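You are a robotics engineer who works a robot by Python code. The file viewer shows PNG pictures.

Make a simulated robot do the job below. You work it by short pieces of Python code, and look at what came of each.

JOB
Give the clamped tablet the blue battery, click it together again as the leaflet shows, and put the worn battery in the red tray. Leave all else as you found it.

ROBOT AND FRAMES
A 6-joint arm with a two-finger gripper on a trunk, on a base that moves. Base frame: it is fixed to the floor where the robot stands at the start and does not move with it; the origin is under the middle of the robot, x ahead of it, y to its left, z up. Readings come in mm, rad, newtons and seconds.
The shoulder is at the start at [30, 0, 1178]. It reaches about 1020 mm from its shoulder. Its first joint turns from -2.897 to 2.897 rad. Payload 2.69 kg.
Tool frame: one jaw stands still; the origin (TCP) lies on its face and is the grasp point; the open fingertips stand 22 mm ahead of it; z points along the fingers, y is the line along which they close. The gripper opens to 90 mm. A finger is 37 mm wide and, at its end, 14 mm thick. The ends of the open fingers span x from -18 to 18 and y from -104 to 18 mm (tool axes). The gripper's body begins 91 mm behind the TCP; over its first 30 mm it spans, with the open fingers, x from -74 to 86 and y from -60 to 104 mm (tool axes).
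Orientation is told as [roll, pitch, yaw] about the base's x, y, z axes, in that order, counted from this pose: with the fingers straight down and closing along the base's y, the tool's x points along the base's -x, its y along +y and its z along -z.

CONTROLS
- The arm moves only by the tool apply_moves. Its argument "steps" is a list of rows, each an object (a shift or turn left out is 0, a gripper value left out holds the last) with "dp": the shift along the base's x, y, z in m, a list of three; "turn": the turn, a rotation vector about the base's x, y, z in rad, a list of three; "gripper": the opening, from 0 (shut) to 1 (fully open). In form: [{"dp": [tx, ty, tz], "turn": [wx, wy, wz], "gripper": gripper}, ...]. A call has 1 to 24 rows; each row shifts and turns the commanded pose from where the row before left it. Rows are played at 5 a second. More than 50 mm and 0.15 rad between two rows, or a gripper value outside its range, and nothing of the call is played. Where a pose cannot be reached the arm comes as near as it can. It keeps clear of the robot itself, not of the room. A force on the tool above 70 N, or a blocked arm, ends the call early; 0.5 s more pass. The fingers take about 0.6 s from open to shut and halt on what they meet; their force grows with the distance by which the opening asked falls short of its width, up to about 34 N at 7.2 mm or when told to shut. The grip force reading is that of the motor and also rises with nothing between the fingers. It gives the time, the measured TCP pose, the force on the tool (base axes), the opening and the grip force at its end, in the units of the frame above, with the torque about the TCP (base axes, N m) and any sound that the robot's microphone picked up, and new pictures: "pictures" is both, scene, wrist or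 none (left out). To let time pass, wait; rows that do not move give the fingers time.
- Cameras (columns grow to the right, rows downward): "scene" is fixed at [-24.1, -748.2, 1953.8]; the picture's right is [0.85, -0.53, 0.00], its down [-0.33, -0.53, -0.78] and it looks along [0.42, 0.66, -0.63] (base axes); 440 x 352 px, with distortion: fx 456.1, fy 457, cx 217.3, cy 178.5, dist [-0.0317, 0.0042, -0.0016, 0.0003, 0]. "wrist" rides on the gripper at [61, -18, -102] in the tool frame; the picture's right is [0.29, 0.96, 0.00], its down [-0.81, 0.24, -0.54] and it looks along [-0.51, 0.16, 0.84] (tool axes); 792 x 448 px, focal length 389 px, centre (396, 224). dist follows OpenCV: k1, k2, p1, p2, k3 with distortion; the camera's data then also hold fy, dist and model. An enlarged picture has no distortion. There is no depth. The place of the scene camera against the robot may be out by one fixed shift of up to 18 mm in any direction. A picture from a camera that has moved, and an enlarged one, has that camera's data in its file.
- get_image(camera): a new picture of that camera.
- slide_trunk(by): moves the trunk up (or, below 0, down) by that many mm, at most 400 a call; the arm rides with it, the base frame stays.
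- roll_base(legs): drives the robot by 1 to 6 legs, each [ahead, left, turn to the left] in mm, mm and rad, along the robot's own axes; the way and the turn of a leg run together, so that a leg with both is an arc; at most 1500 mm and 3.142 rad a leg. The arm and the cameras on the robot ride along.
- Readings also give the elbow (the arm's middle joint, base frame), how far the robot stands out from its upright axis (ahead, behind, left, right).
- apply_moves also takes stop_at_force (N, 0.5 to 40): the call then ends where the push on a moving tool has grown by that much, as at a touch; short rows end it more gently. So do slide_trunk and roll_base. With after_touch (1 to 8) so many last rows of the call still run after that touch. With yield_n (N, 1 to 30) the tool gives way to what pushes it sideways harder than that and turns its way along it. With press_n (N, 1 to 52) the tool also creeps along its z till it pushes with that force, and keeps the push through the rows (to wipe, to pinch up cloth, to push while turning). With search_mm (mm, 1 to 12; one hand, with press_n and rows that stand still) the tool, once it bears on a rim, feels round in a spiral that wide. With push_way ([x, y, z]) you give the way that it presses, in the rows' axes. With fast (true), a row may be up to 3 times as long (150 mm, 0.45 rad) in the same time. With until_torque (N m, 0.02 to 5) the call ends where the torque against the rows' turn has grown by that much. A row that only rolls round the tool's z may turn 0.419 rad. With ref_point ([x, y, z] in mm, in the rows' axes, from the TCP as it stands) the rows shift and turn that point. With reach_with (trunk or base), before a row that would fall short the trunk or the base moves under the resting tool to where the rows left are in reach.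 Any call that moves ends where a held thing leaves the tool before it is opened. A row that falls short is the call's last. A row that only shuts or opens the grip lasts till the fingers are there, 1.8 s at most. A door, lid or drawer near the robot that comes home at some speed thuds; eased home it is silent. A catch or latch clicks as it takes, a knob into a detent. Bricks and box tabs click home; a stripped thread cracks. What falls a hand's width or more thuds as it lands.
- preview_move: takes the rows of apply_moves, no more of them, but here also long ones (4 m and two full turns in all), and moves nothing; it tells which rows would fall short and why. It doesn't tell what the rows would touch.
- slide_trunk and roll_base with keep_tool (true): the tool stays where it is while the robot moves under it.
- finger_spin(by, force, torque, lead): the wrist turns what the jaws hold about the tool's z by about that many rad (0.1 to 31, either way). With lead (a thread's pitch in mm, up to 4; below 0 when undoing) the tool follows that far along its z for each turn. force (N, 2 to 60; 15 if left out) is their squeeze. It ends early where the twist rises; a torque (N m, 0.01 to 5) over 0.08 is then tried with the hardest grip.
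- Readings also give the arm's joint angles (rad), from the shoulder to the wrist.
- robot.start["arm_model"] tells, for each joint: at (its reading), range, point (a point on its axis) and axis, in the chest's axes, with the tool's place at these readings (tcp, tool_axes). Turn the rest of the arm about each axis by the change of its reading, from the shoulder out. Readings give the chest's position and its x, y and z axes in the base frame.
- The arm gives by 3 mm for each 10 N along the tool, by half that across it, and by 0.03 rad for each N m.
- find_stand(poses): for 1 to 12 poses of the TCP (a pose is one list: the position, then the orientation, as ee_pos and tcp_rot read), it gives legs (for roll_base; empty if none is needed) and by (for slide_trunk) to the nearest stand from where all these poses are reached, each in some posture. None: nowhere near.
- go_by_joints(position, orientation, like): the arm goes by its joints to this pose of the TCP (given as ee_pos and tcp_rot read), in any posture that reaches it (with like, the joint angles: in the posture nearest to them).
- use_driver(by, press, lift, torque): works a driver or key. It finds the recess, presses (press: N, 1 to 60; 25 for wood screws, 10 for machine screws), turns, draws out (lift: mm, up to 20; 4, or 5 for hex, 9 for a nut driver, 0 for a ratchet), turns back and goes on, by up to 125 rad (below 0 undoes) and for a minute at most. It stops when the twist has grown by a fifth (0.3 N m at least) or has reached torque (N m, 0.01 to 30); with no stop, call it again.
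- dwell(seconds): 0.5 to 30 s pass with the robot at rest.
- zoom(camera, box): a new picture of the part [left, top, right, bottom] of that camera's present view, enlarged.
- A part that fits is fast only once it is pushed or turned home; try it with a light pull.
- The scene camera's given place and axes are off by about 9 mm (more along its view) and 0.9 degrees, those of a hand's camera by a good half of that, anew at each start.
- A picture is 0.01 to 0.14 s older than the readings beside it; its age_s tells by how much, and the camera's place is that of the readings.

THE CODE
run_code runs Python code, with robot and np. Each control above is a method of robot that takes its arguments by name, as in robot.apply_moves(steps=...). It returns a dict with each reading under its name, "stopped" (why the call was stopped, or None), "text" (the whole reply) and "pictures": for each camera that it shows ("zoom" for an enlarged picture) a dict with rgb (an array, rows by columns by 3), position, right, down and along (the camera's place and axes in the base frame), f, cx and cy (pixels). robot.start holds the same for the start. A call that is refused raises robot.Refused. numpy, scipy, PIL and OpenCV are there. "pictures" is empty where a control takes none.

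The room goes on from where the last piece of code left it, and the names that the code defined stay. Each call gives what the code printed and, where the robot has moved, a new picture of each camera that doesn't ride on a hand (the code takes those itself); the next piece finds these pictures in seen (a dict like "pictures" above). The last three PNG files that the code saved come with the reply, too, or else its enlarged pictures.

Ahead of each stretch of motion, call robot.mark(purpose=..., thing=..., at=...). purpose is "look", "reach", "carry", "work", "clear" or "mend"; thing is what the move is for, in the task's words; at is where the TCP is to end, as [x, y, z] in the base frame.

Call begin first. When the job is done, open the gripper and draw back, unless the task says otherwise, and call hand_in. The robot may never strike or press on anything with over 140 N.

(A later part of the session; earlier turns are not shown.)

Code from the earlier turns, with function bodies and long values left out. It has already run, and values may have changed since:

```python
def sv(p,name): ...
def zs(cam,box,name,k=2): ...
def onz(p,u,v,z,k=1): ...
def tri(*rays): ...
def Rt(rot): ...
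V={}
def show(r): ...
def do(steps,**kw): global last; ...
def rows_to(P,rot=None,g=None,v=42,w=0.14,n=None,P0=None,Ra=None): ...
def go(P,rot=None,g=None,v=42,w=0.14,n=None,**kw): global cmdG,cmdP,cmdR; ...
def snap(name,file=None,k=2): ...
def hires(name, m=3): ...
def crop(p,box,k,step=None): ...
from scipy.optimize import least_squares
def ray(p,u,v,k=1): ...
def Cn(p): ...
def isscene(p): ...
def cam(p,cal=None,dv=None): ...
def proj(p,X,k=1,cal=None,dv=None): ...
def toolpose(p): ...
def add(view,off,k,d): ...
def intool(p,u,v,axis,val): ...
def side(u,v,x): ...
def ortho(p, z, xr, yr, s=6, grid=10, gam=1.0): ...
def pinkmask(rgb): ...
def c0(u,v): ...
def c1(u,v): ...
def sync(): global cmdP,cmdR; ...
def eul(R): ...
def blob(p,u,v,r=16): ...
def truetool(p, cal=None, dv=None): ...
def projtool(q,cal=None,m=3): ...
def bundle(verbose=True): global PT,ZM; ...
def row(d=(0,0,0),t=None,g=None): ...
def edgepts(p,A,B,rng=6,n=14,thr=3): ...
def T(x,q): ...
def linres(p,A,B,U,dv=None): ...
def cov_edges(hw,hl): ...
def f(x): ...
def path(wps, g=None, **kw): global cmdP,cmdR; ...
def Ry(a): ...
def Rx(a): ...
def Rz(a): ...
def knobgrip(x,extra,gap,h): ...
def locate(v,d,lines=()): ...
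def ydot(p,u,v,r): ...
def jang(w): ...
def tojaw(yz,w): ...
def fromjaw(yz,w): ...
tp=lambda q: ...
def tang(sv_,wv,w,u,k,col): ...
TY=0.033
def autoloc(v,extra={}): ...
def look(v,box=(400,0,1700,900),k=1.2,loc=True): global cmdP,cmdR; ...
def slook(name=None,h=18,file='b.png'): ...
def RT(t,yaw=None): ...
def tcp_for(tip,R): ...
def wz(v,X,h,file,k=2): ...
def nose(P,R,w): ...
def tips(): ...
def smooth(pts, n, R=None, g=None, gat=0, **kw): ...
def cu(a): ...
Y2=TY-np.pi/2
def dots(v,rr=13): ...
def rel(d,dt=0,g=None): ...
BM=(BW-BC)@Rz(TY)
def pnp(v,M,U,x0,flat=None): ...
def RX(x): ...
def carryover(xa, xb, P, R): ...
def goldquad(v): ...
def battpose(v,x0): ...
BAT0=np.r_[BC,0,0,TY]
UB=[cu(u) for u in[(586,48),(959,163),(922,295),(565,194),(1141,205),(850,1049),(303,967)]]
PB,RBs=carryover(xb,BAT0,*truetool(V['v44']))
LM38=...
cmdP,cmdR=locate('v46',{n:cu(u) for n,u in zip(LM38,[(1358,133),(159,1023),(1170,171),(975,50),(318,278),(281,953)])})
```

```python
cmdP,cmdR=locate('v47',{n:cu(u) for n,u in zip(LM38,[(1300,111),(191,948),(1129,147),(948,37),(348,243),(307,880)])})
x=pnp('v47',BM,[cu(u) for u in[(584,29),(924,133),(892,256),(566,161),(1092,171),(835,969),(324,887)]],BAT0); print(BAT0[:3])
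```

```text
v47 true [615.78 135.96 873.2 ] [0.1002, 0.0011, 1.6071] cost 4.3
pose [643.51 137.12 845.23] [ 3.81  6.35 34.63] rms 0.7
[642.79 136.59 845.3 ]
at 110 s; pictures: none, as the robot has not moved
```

```python
PM=np.array([(-12,-7.05,0),(-12,7.05,0),(12,7.05,0),(9,22.7,0),(-9,22.7,0),(-9,7.05,0),(9,7.05,0)])
PLG0=np.r_[np.mean([PT[n] for n in('qA','qB','qC','qD')],0),0,0,TY]; print(PLG0,T(PLG0,PM)[:5]-[PT[n] for n in('qB','qC','qD','tA','tB')])
RQ=RT(0.265,Y2)
robot.mark(purpose='reach',thing='orange battery plug',at=[629,-41.5,838])
r=smooth([cmdP+[0,0,50],[629,-45,925],[629.5,-41,850]],16,RQ,g=32.3,gat=3)
look('v48',(200,0,1700,1000),1.05,loc=False); slook(h=18); tips()
```

```text
[645.15  76.17 847.36   0.     0.     0.03] [[-0.11  0.12  0.03]
 [ 0.2   0.11 -0.23]
 [ 0.14 -0.14 -0.14]
 [ 0.29 -0.23  0.32]
 [ 0.18  0.02  0.21]]
{'stopped': None, 'time_s': 113.9, 'ee_pos': [628.9, -41.5, 850.7], 'tcp_rot': [0.26, 0.007, 0.034], 'wrist_force': [1.0, 0.1, -0.6], 'moment': [-0.01, 0.01, 0.0], 'width': 32.6, 'grasp_force': 0.0}
pose [628.7  -40.77 851.05] [0.2585, 0.0046, 0.033]
tip [628.49 -35.5  829.61] nose centre [629.86 -76.38 831.02]
at 114 s; pictures: scene, a.png, b.png
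```

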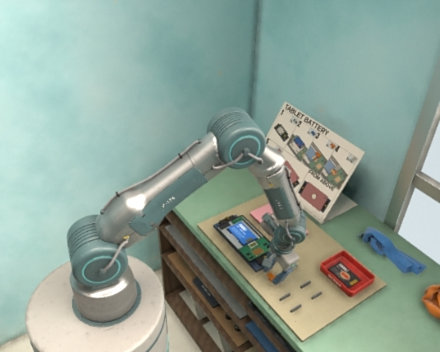

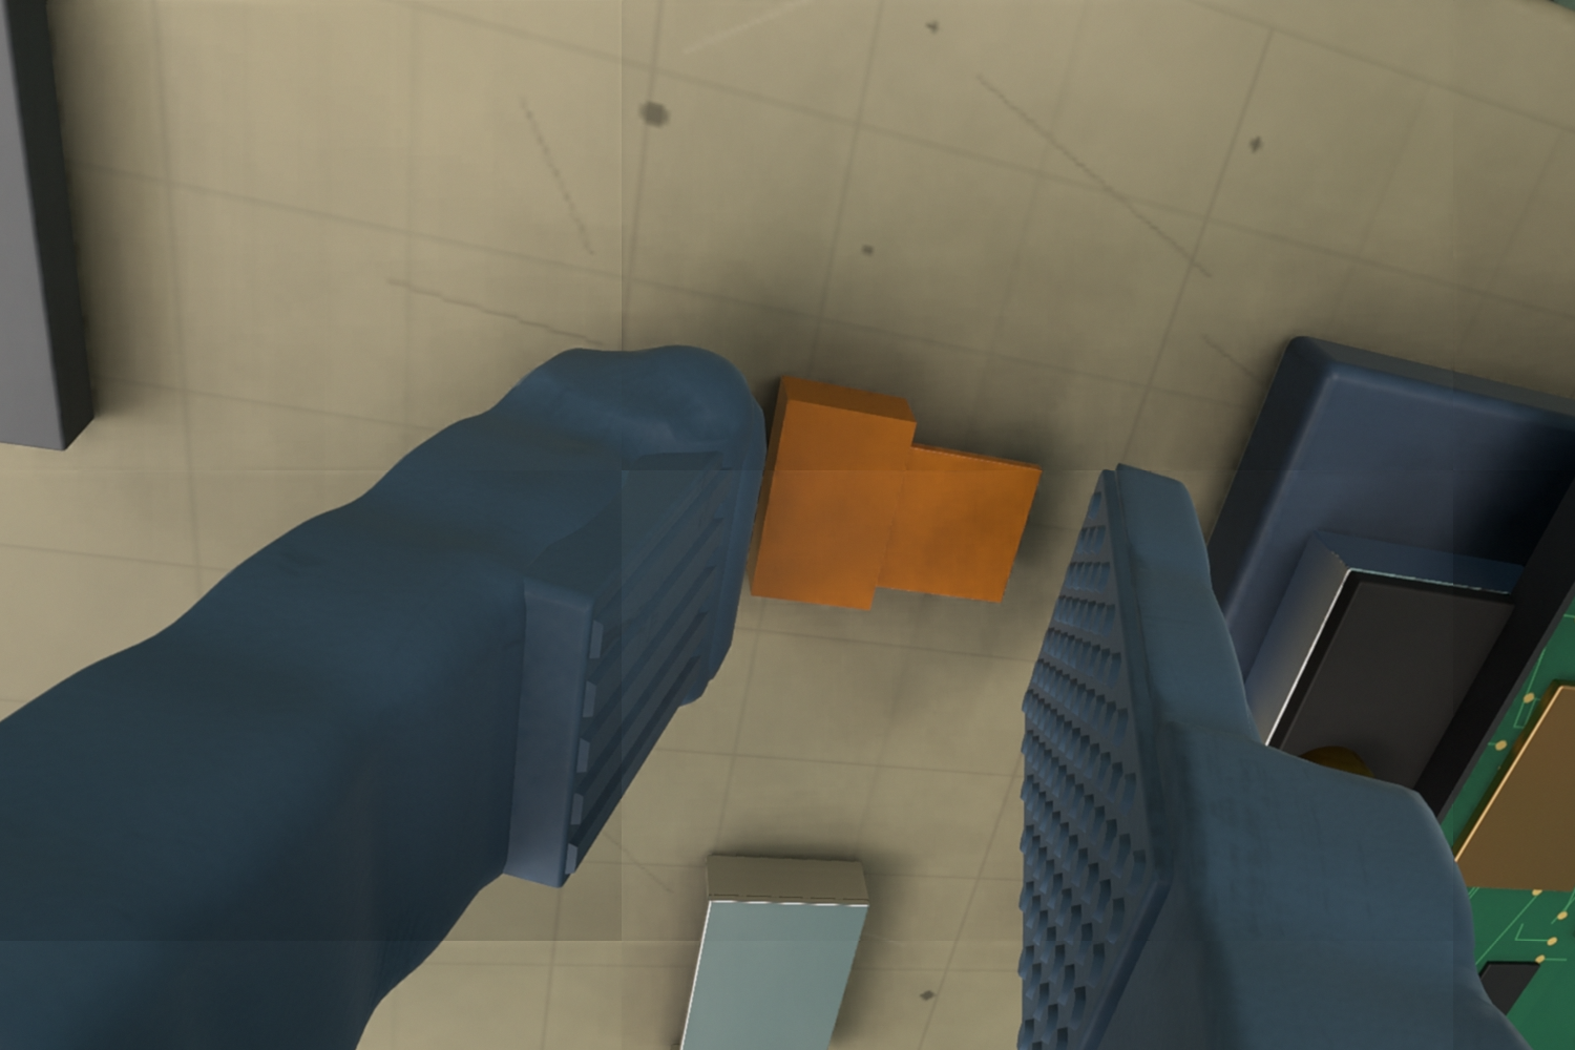

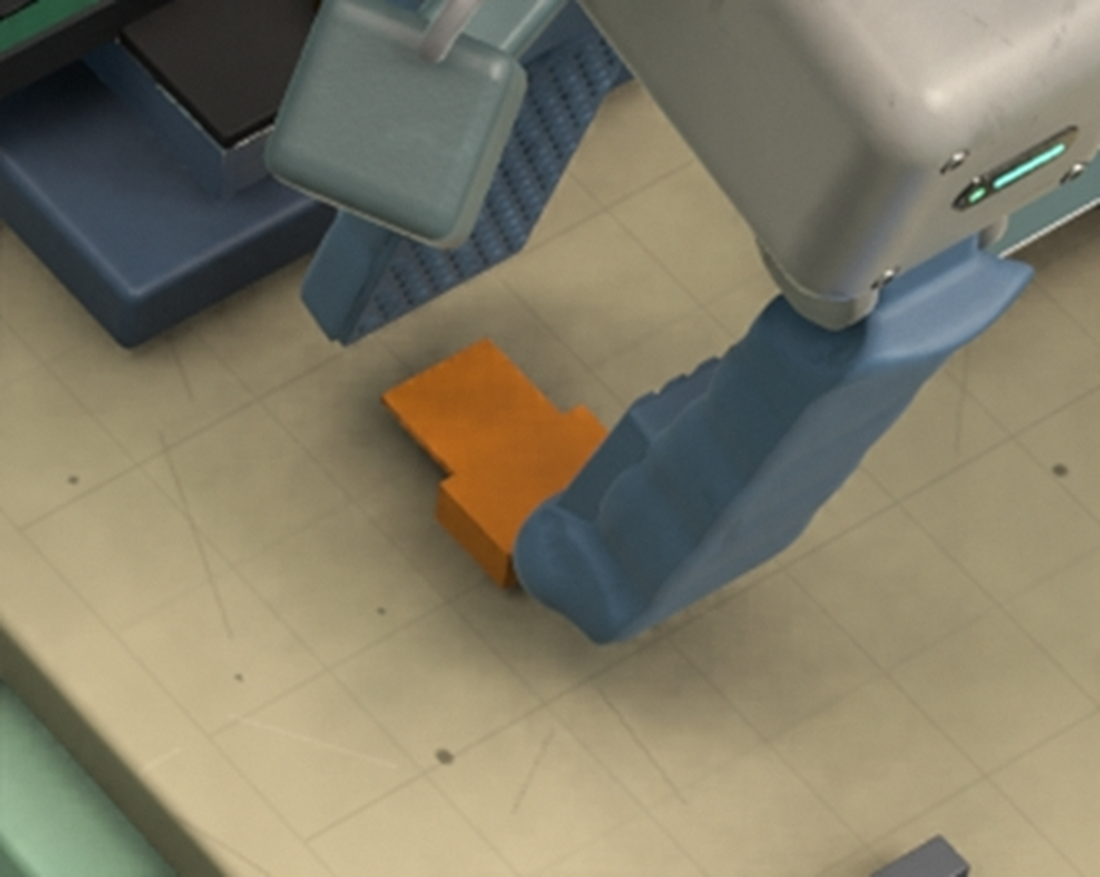

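```python
def cv_(a): return (200+a[0]/1.05,a[1]/1.05)
xp=pnp('v48',np.vstack([PM,[12,-7.05,0]]),[cv_(u) for u in[(785,399),(915,422),(871,610),(1001,602),(1041,469),(911,447),(877,588),(751,595)]],np.r_[629,-60,820,0,0,TY],flat=0.003)
cmdP,cmdR=truetool(V['v48'])
RQ=RT(0.255,xp[5]-np.pi/2); tip=T(xp,[0,22.7+1.9,-2.3]); Pg=tcp_for(tip,RQ); print(Pg,cmdP,nose(Pg,RQ,32.6)-xp[:3],nose(Pg,RQ,28.1)-xp[:3])
r=path([(Pg+[0,0,3],RQ,2)])
r=do([row((0,0,-1))]*7,stop_at_force=2.5); sync()
look('v49',(200,0,1700,1000),1.05,loc=False); slook(h=15); tips()
```

```text
pose [629.12 -59.15 820.31] [ 0.21  0.39 44.52] rms 0.54
[628.27 -40.11 839.3 ] [628.7  -40.77 851.05] [  0.72 -16.28  -0.71] [  0.54 -12.04   0.8 ]
{'stopped': None, 'time_s': 114.6, 'ee_pos': [626.8, -39.8, 843.0], 'tcp_rot': [0.255, -0.001, 0.043], 'wrist_force': [-1.3, 0.1, -0.3], 'moment': [0.01, 0.0, -0.02], 'width': 32.6, 'grasp_force': 0.1}
pose [626.9  -39.85 843.26] [0.2555, 0.0006, 0.0413]
{'stopped': "stopped in row 6: the force on the tool changed by as much as was asked; the commanded pose now lies on the row's line, as far along as the tool got", 'time_s': 116.3, 'ee_pos': [627.6, -40.6, 839.8], 'tcp_rot': [0.253, -0.001, 0.043], 'wrist_force': [-0.2, -0.4, 2.5], 'moment': [-0.03, 0.02, 0.03], 'width': 32.3, 'grasp_force': 0.1}
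    ["stopped in row 6: the force on the tool changed by as much as was asked; the commanded pose now lies on the row's line, as far along as the tool got"]
pose [627.29 -40.33 839.2 ] [0.2539, -0.0029, 0.0423]
tip [627.25 -34.95 818.2 ] nose centre [628.98 -75.52 819.94]
at 116 s; pictures: scene, a.png, b.png
```

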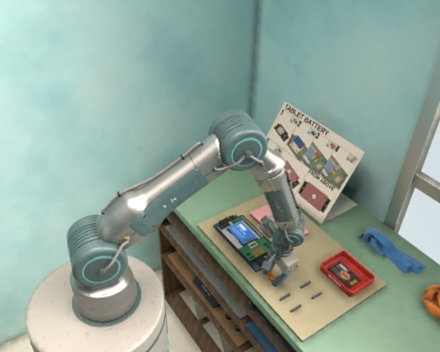

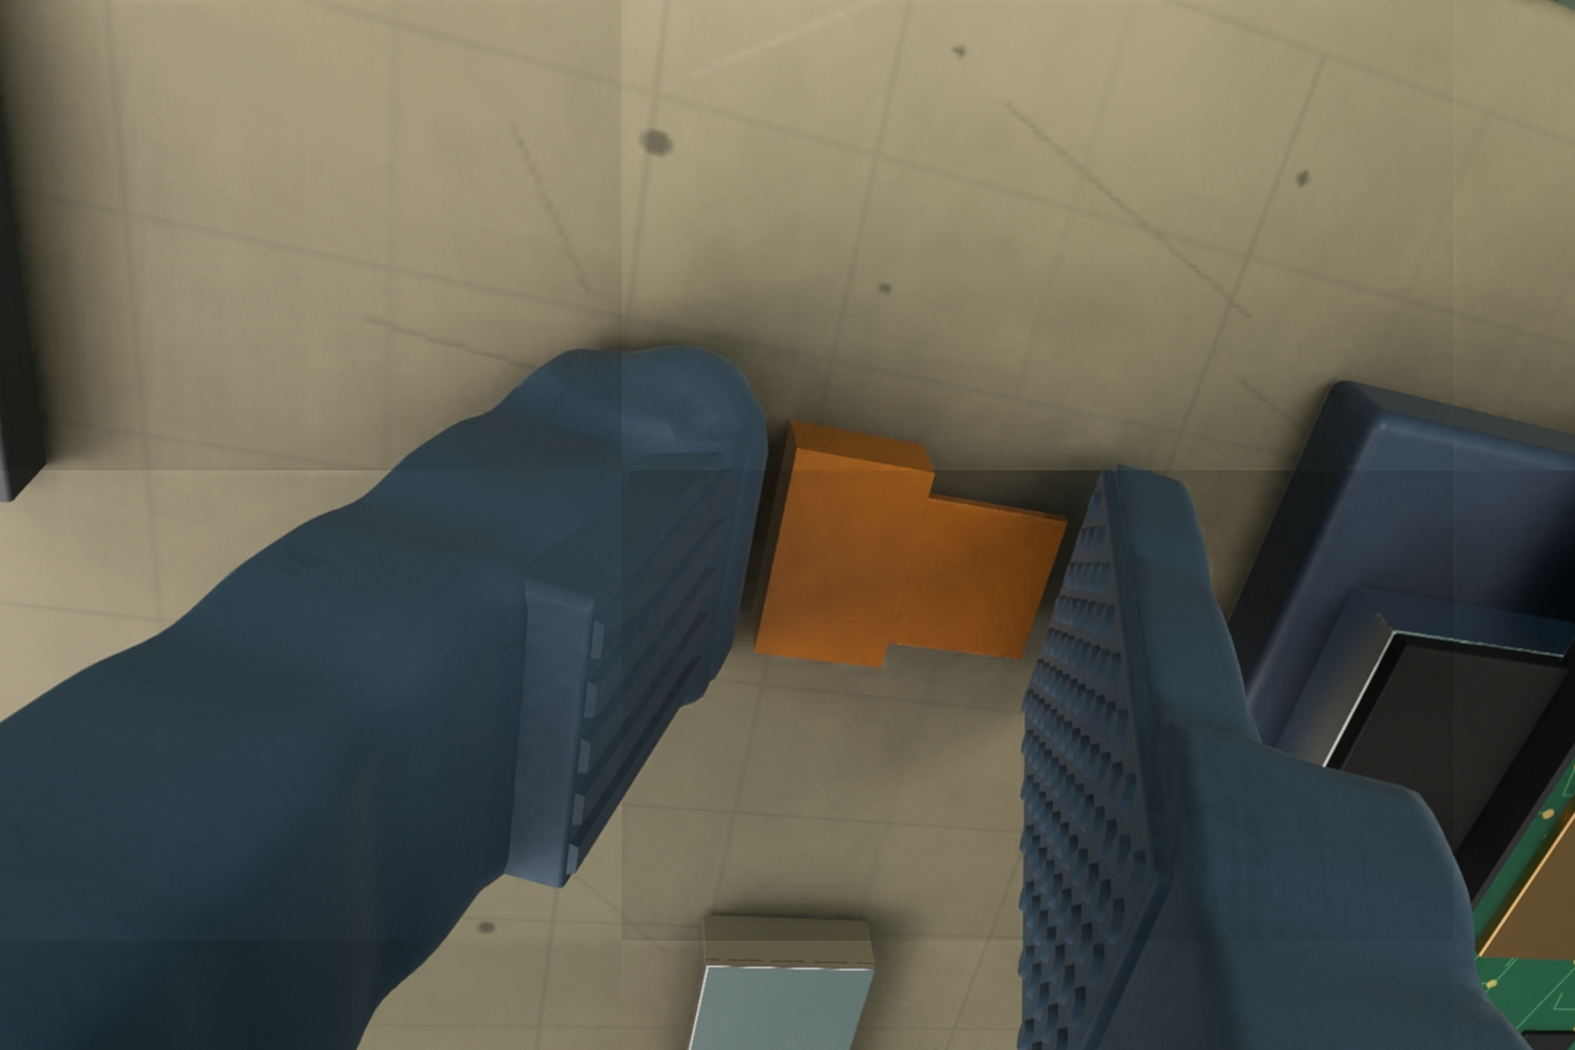

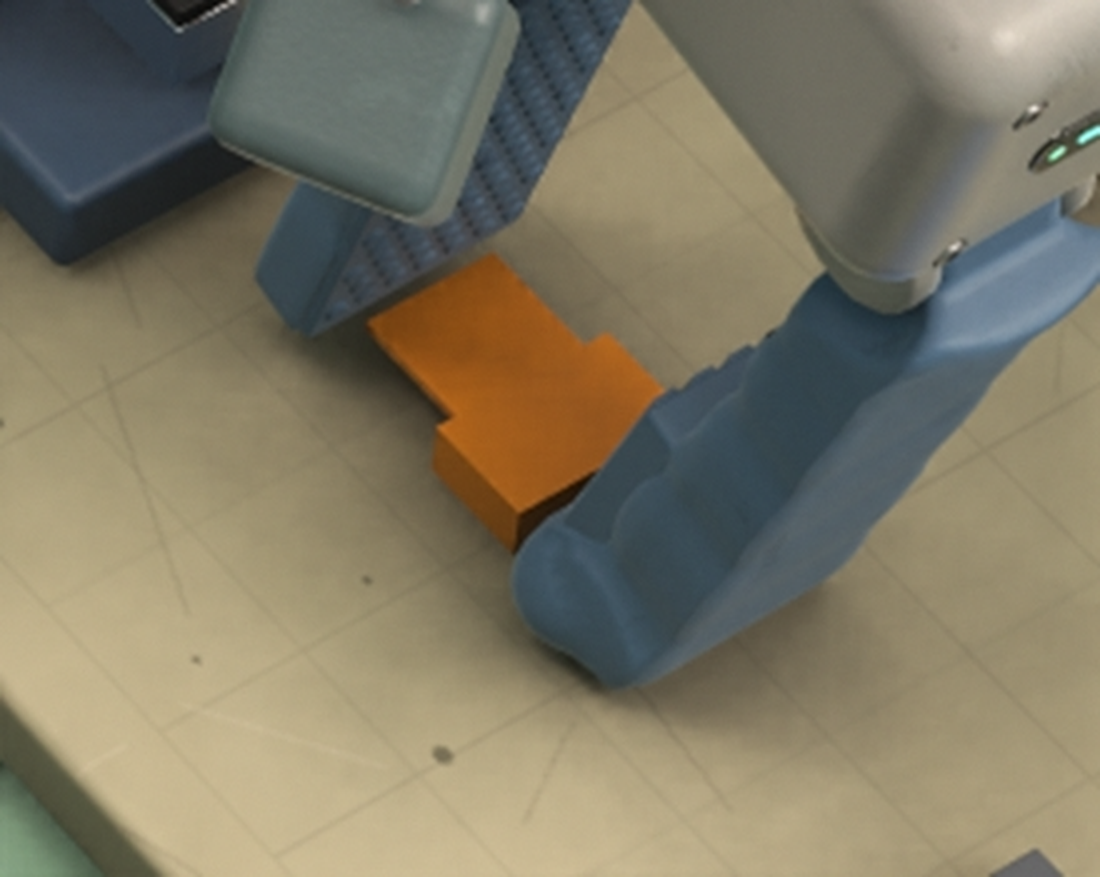

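```python
r=do([rel((0.4,-0.8,-0.8),0.005),row((0,-0.6,0),g=27.1),row(),row(),row()]); sync()
look('v50',(200,0,1700,1000),1.05,loc=False); tips()
if r['width']>27.4:
    robot.mark(purpose='carry',thing='orange battery plug',at=[645,93.3,866])
    r=do([row((0,0,2)),row((0,0,3)),row((0,0,5))]); sync()
    q=hires('v51'); crop(q,(200,0,1700,1000),1.05).save('c.png')
slook('z51',h=15)
```

```text
{'stopped': None, 'time_s': 117.6, 'ee_pos': [627.8, -42.1, 838.0], 'tcp_rot': [0.261, -0.004, 0.044], 'wrist_force': [0.1, 0.7, 1.1], 'moment': [-0.02, 0.01, 0.0], 'width': 28.0, 'grasp_force': 5.0}
    ['mean force: [0.06, 0.2, 0.48]']
pose [626.97 -41.5  838.77] [0.2616, -0.005, 0.0421]
tip [627.23 -36.12 817.13] nose centre [628.8  -72.66 820.03]
{'stopped': None, 'time_s': 118.7, 'ee_pos': [628.2, -42.5, 847.5], 'tcp_rot': [0.261, -0.004, 0.044], 'wrist_force': [0.1, 0.5, 0.6], 'moment': [-0.01, 0.02, -0.02], 'width': 28.0, 'grasp_force': 4.7}
pose [627.28 -41.96 848.91] [0.261, -0.0062, 0.0421]
at 119 s; pictures: scene, a.png, c.png, b.png
```

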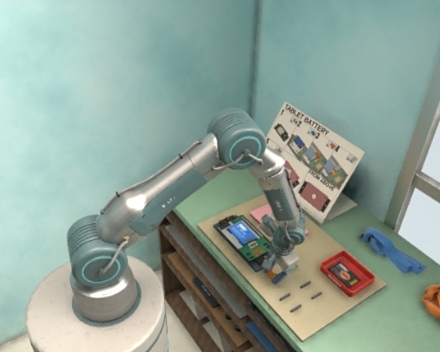

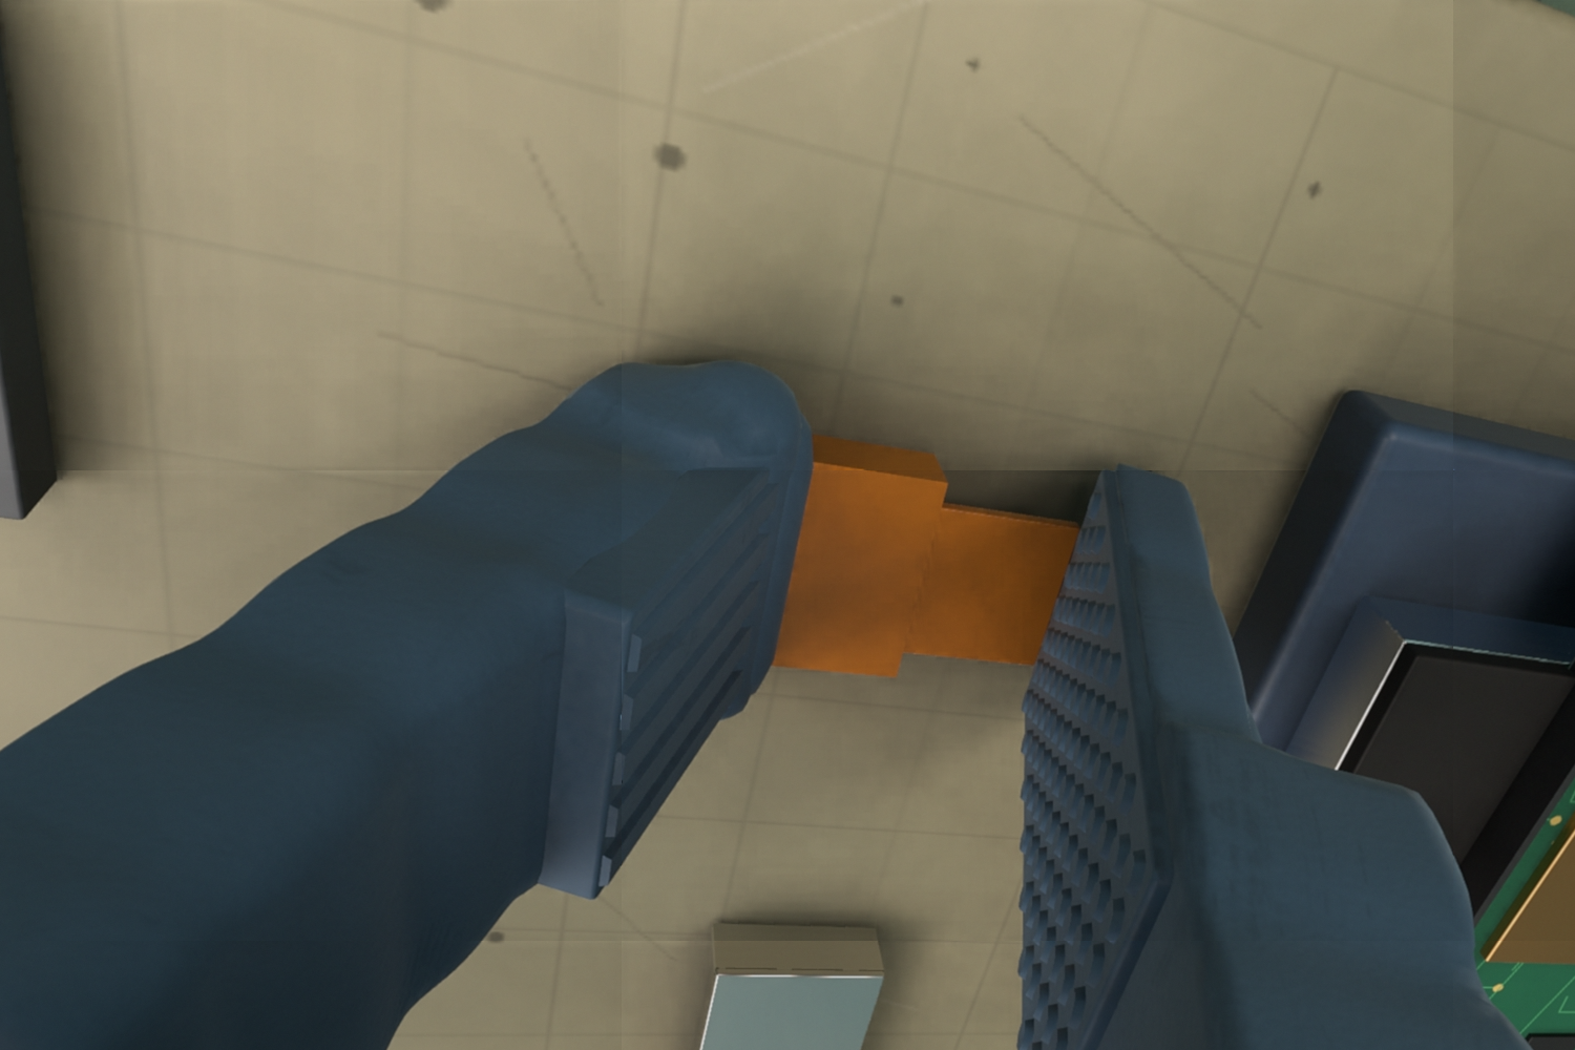

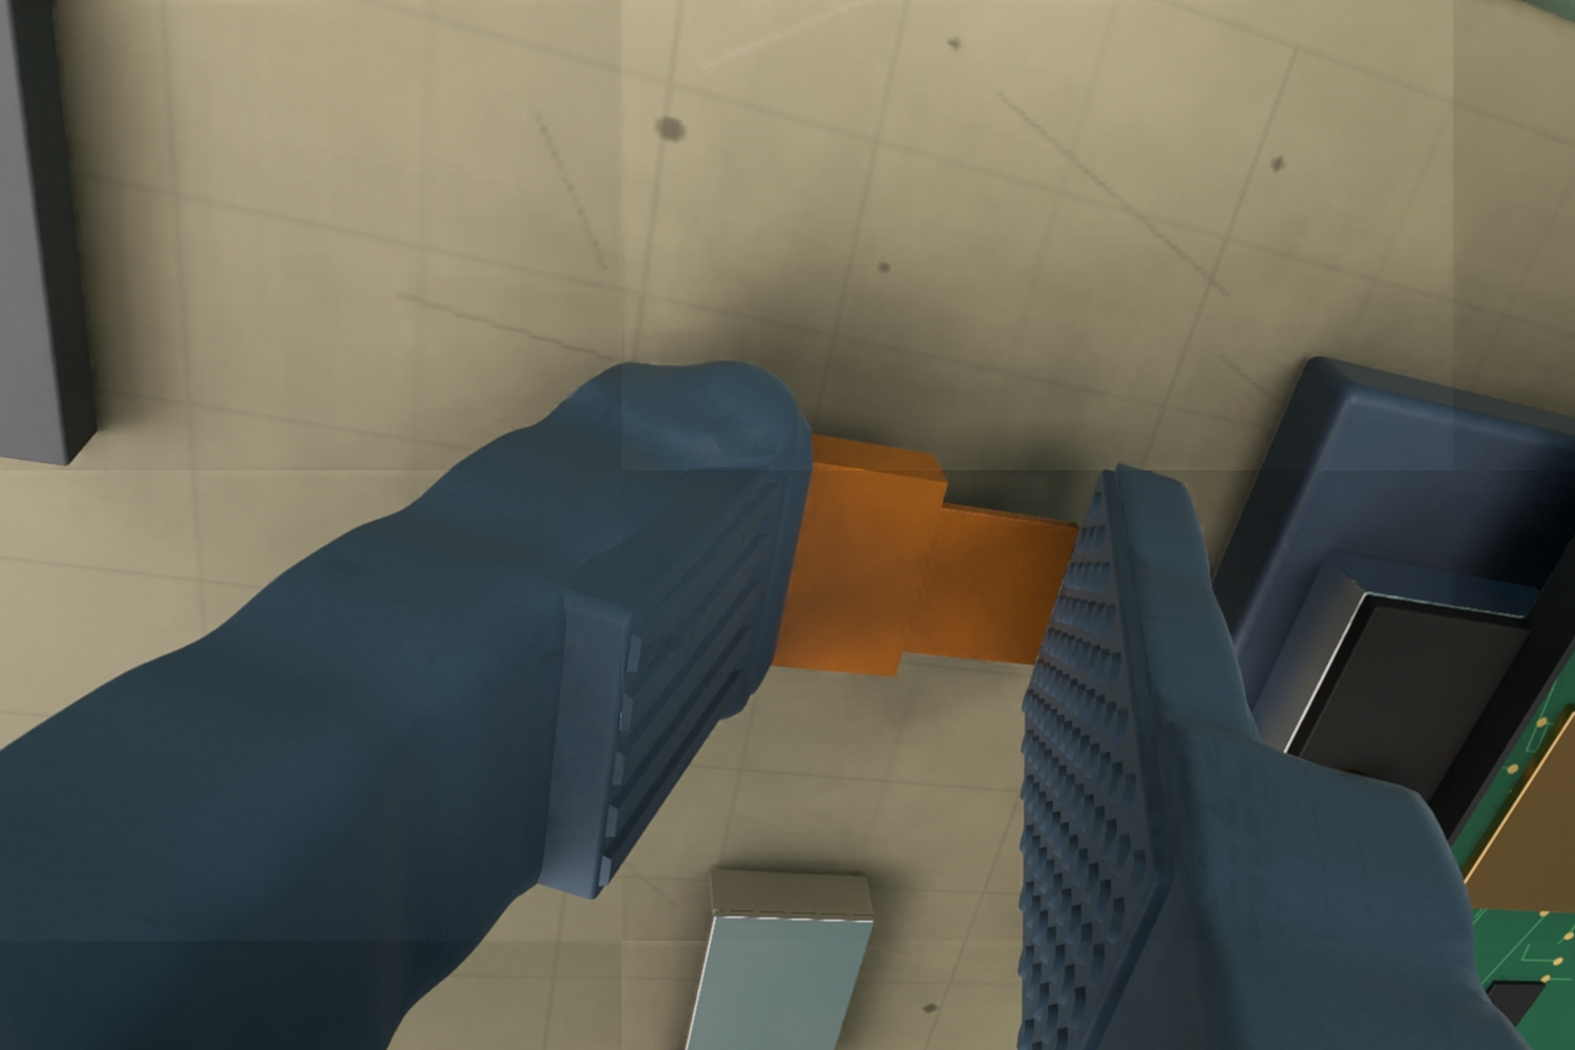

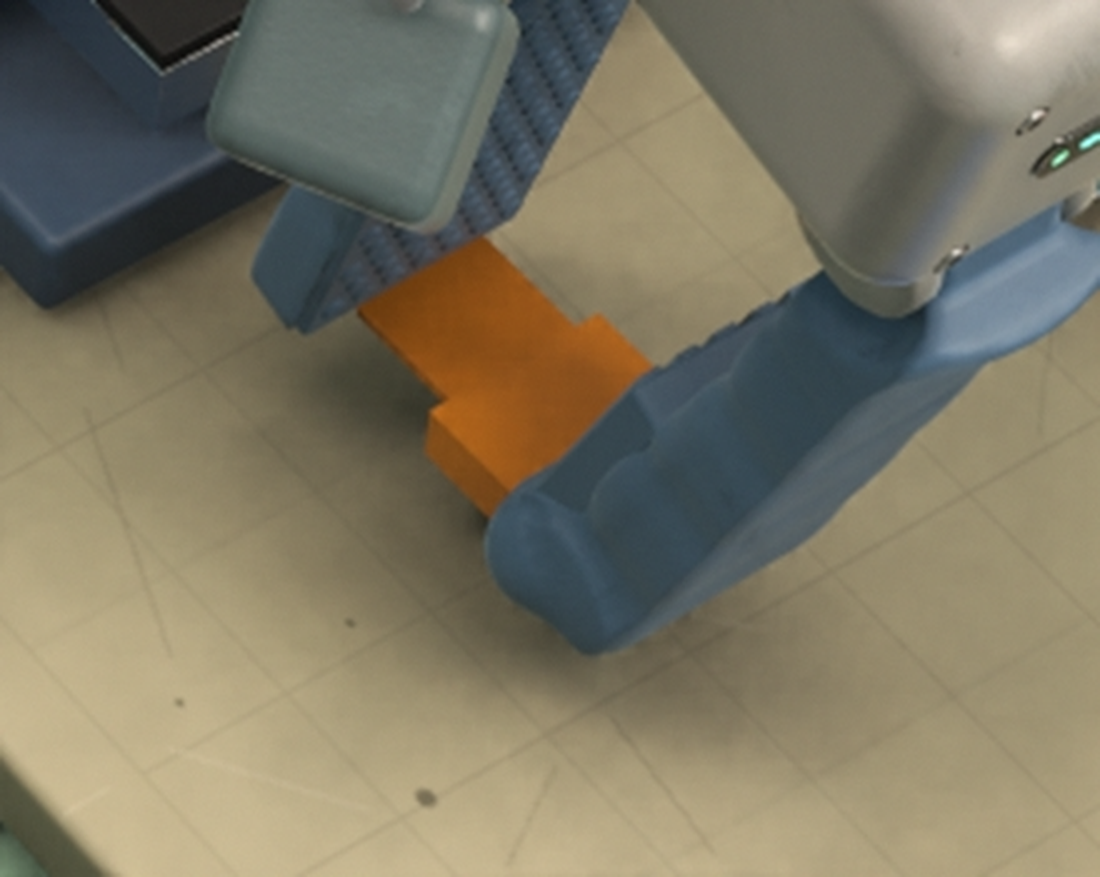

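```python
UP=[cv_(u) for u in[(948,484),(896,677),(1033,664),(1078,525),(943,507),(903,654)]]
xp2=pnp('v50',PM[1:],UP,xp,flat=0.01)
PP,RPs=carryover(xp2,PLG0,*truetool(V['v50'])); print(PP,eul(RPs),'tip',PP+RPs@[0,0,22],'nose',nose(PP,RPs,28))
r=smooth([cmdP+[0,-8,60],PP+[0,-20,55],PP+[0,0,6.5]],12,RPs)
look('v52',(200,0,1700,1000),1.05); slook('z52',h=13); tips(); print(PP-cmdP)
```

```text
pose [628.68 -58.36 820.65] [-23.27  -3.3   52.94] rms 1.3
[643.84  92.63 865.87] [0.2849, -0.0015, 0.0222] tip [643.73  98.81 844.76] nose [644.54  62.19 846.8 ]
{'stopped': None, 'time_s': 122.1, 'ee_pos': [645.5, 93.4, 872.4], 'tcp_rot': [0.287, -0.001, 0.026], 'wrist_force': [-0.1, 0.0, -0.7], 'moment': [0.01, -0.01, 0.0], 'width': 28.0, 'grasp_force': 5.0}
pose [644.61  93.94 871.81] [0.2859, -0.0009, 0.025]
7 marks v52 true [644.3   93.57 872.25] [0.2858, -0.0008, 0.0248] cost 0.8
tip [644.16  99.77 851.14] nose centre [645.06  63.14 853.14]
[-0.46 -0.94 -6.37]
at 122 s; pictures: scene, a.png, b.png
```

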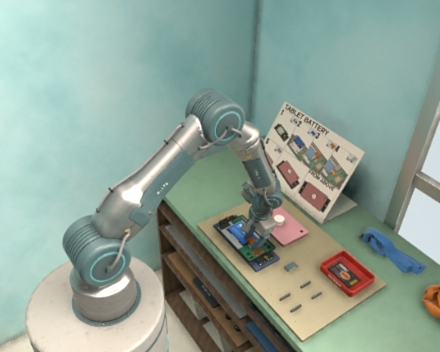

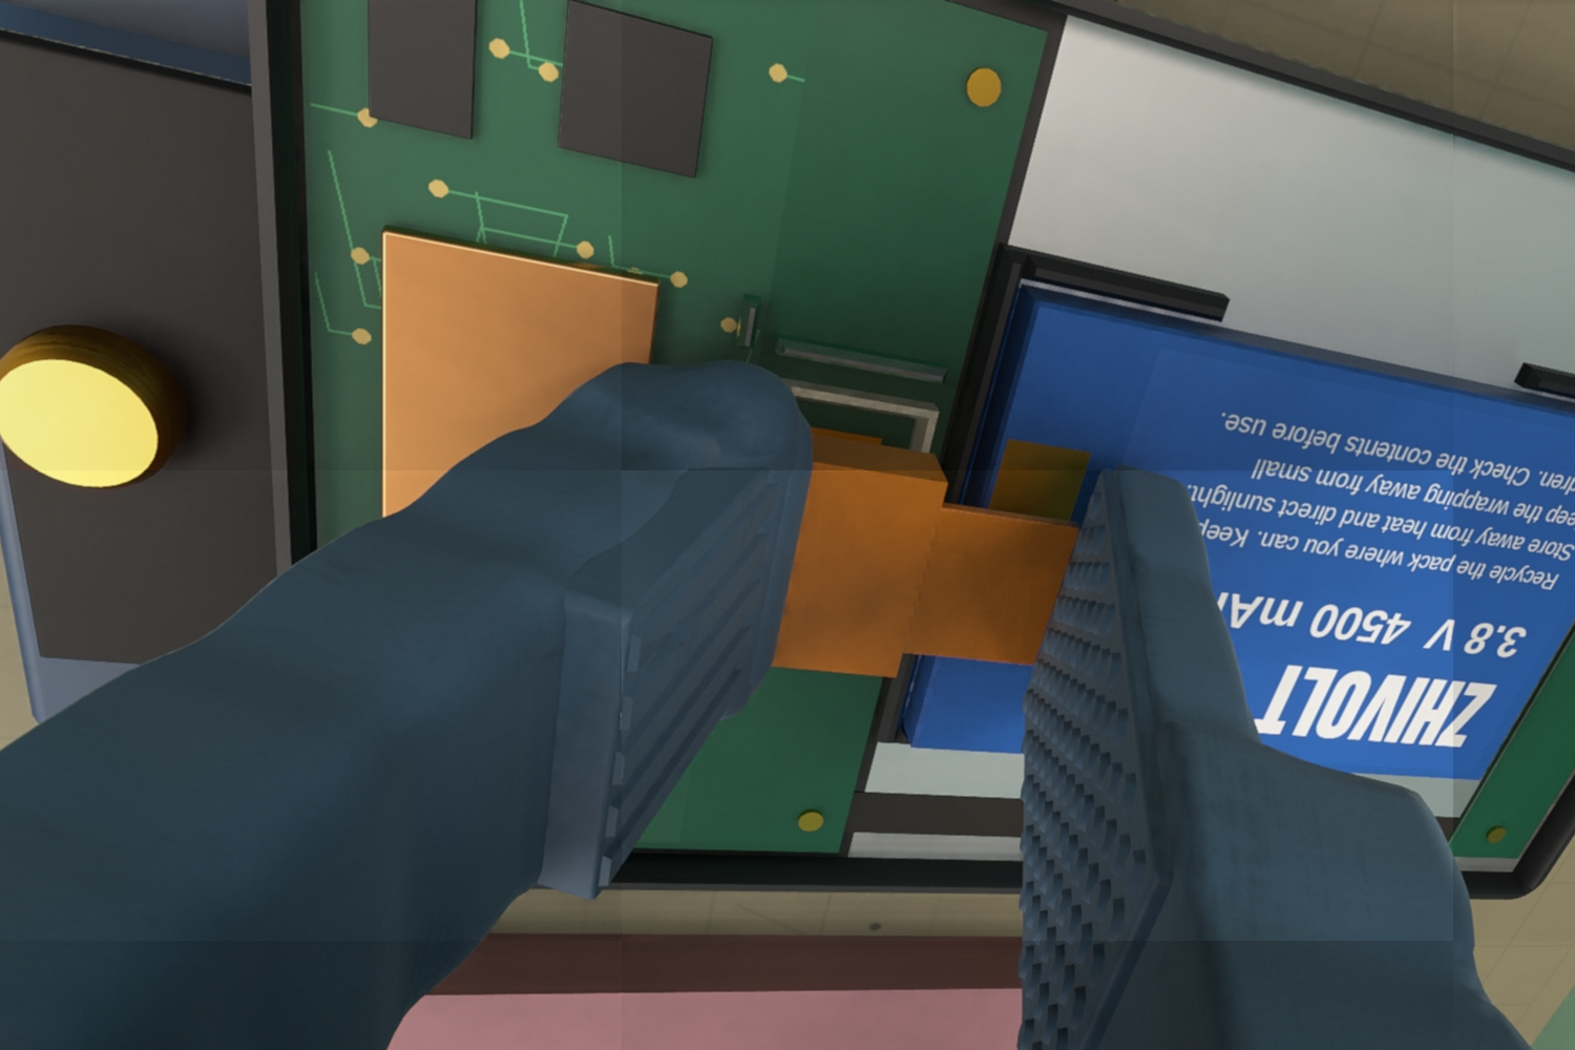

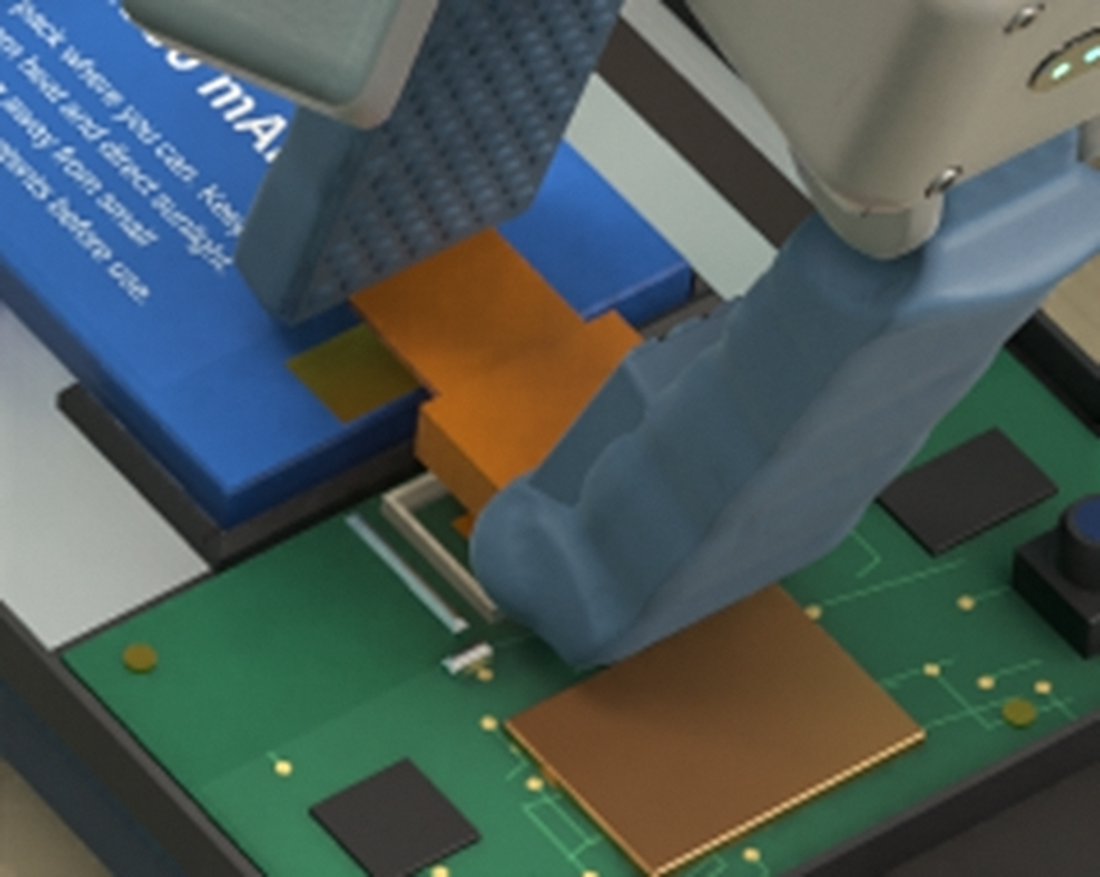

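```python
def pnp2(obs,x0):
    s=least_squares(lambda x:np.concatenate([((proj(V[v],T(x,M))-np.array(U))/sg).ravel() for v,M,U,sg in obs]),x0,x_scale='jac'); print('pose',s.x[:3],s.x[3:]*1000,'rms',np.sqrt(np.mean(s.fun**2)).round(2)); return s.x
x=pnp2([('v52',PM[1:],UP,1),('z52',PM[1:],np.array([(421,404),(614,310),(494,229),(351,297),(440,396),(587,323)])/2.5,1)],PLG0); print(PLG0[:3]-x[:3])
```

```text
pose [645.54  77.11 854.1 ] [-27.78  -2.27  29.43] rms 0.86
[-0.39 -0.94 -6.74]
at 122 s; pictures: none, as the robot has not moved
```

```python
r=do([row((-0.3,-0.9,-2.2))]); sync()
look('v53',(200,0,1700,1000),1.05); d=PP-cmdP; print(d)
r=do([row((d[0]*.7,d[1]*.7,-0.7))]+[row((0,0,-1))]*6,stop_at_force=3); sync()
look('v54',(200,0,1700,1000),1.05); slook('z54',h=13); tips(); print(PP-cmdP)
```

```text
{'stopped': None, 'time_s': 122.7, 'ee_pos': [644.7, 91.8, 869.7], 'tcp_rot': [0.287, -0.001, 0.026], 'wrist_force': [0.4, 0.2, 0.1], 'moment': [0.0, 0.03, 0.01], 'width': 28.0, 'grasp_force': 5.3}
pose [645.    91.01 870.32] [0.2865, -0.0023, 0.0236]
7 marks v53 true [643.95  91.87 869.71] [0.2871, -0.0016, 0.0238] cost 2.6
[-0.11  0.76 -3.84]
{'stopped': "stopped in row 6: the force on the tool changed by as much as was asked; the commanded pose now lies on the row's line, as far along as the tool got", 'time_s': 124.3, 'ee_pos': [643.6, 93.1, 865.7], 'tcp_rot': [0.285, -0.001, 0.026], 'wrist_force': [1.7, 0.3, 0.4], 'moment': [-0.07, 0.01, 0.01], 'width': 28.0, 'grasp_force': 4.5}
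    ['heard: snap', "stopped in row 6: the force on the tool changed by as much as was asked; the commanded pose now lies on the row's line, as far along as the tool got"]
pose [643.03  92.09 865.23] [0.284, 0.0007, 0.0256]
5 marks v54 true [643.59  92.74 865.79] [0.2845, 0.0003, 0.0254] cost 1.4
tip [643.42  98.91 844.67] nose centre [644.35  62.29 846.72]
[ 0.25 -0.11  0.08]
at 124 s; pictures: scene, a.png, b.png
```

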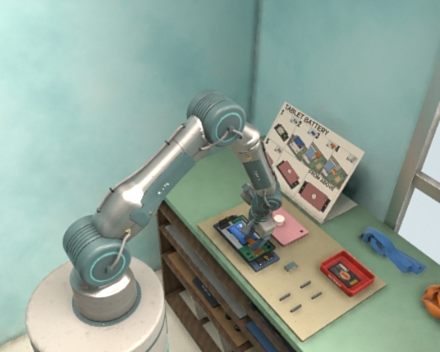

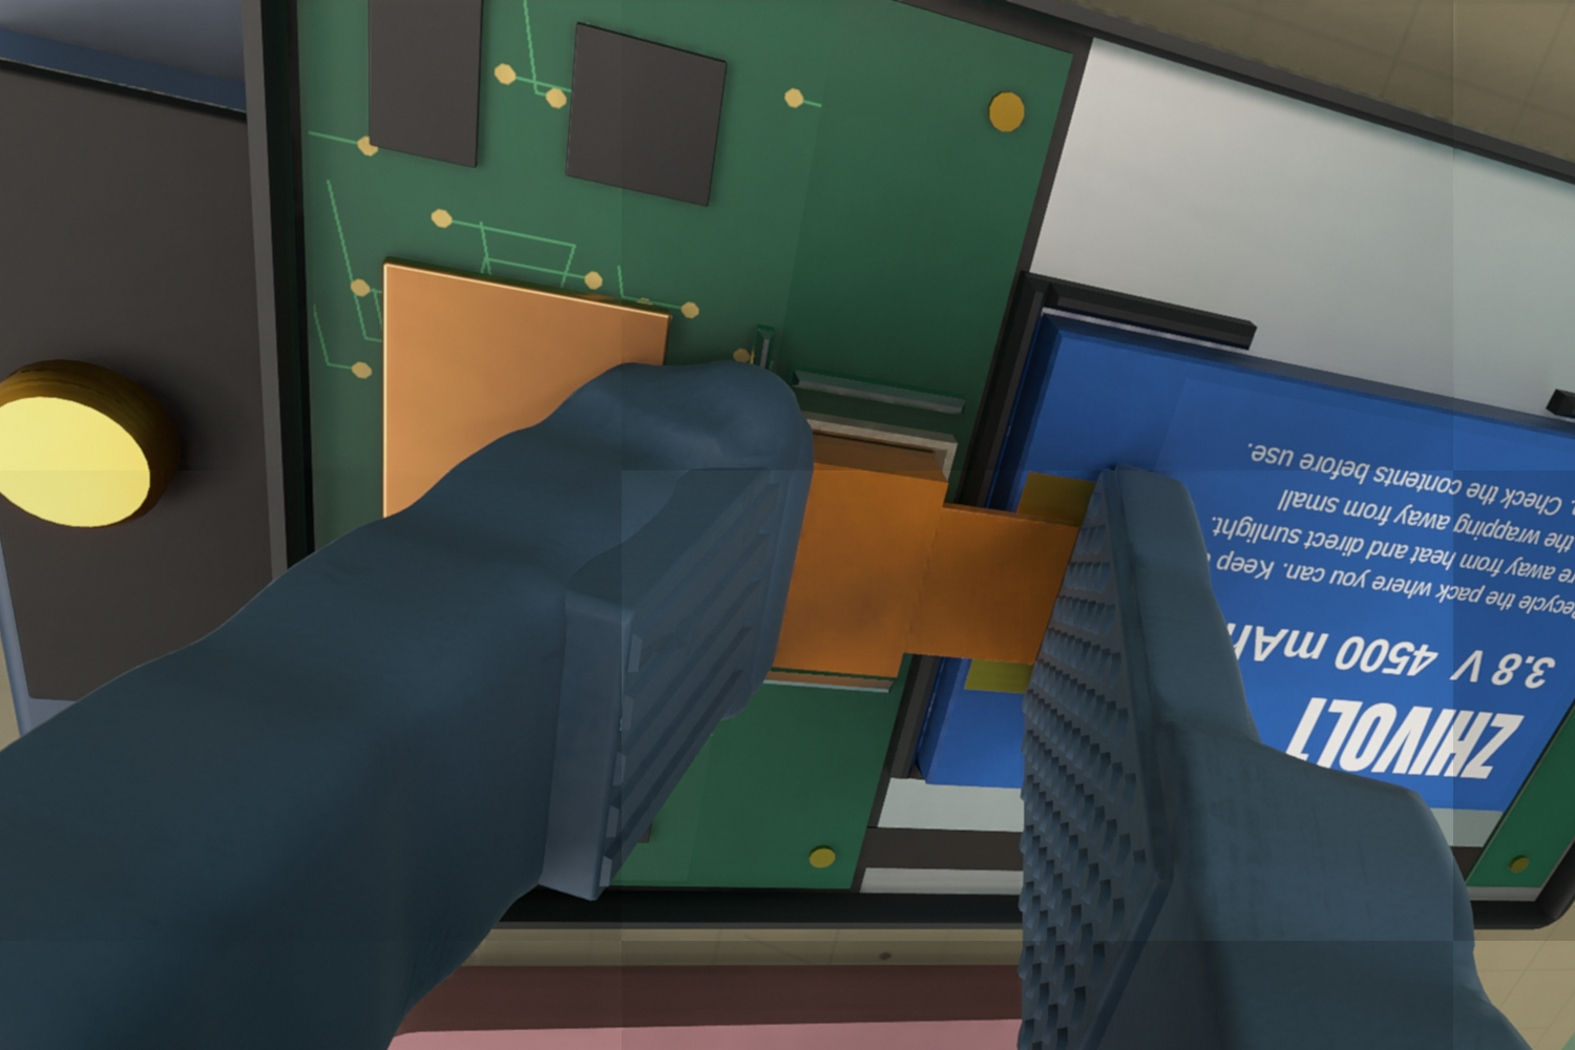

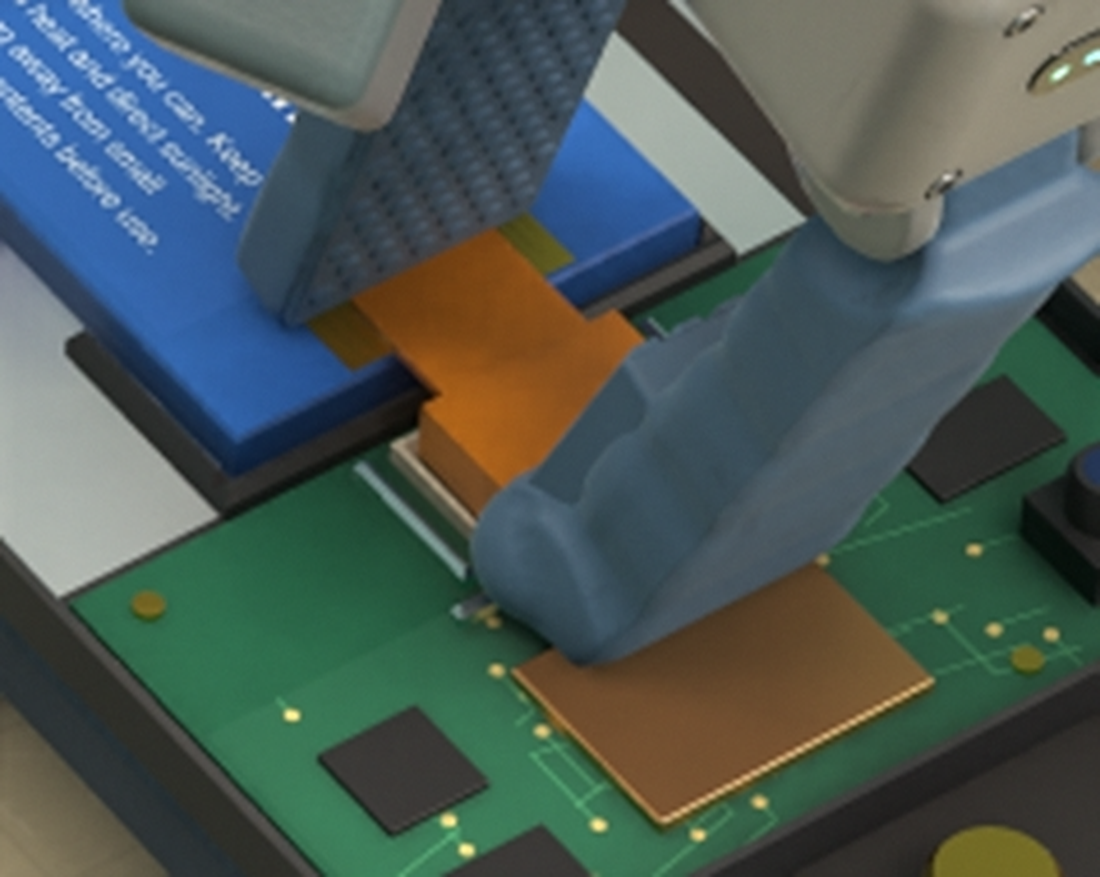

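```python
robot.mark(purpose='work',thing='orange battery plug',at=PP.tolist())
r=do([row((0.2,0,1.1)),row(),row(),row()]); sync()
look('v55',(200,0,1700,1000),1.05); print(PP-cmdP)
```

```text
{'stopped': None, 'time_s': 125.2, 'ee_pos': [644.2, 92.5, 867.6], 'tcp_rot': [0.287, 0.0, 0.026], 'wrist_force': [-0.8, 1.1, -2.6], 'moment': [0.04, -0.02, 0.0], 'width': 28.0, 'grasp_force': 4.8}
    ['mean force: [-0.37, 1.19, -3.6]']
pose [643.49  91.74 866.88] [0.2881, 0.0013, 0.0252]
4 marks v55 true [643.64  92.5  866.74] [0.2886, 0.0012, 0.0253] cost 0.8
[ 0.2   0.13 -0.86]
at 125 s; pictures: scene, a.png
```

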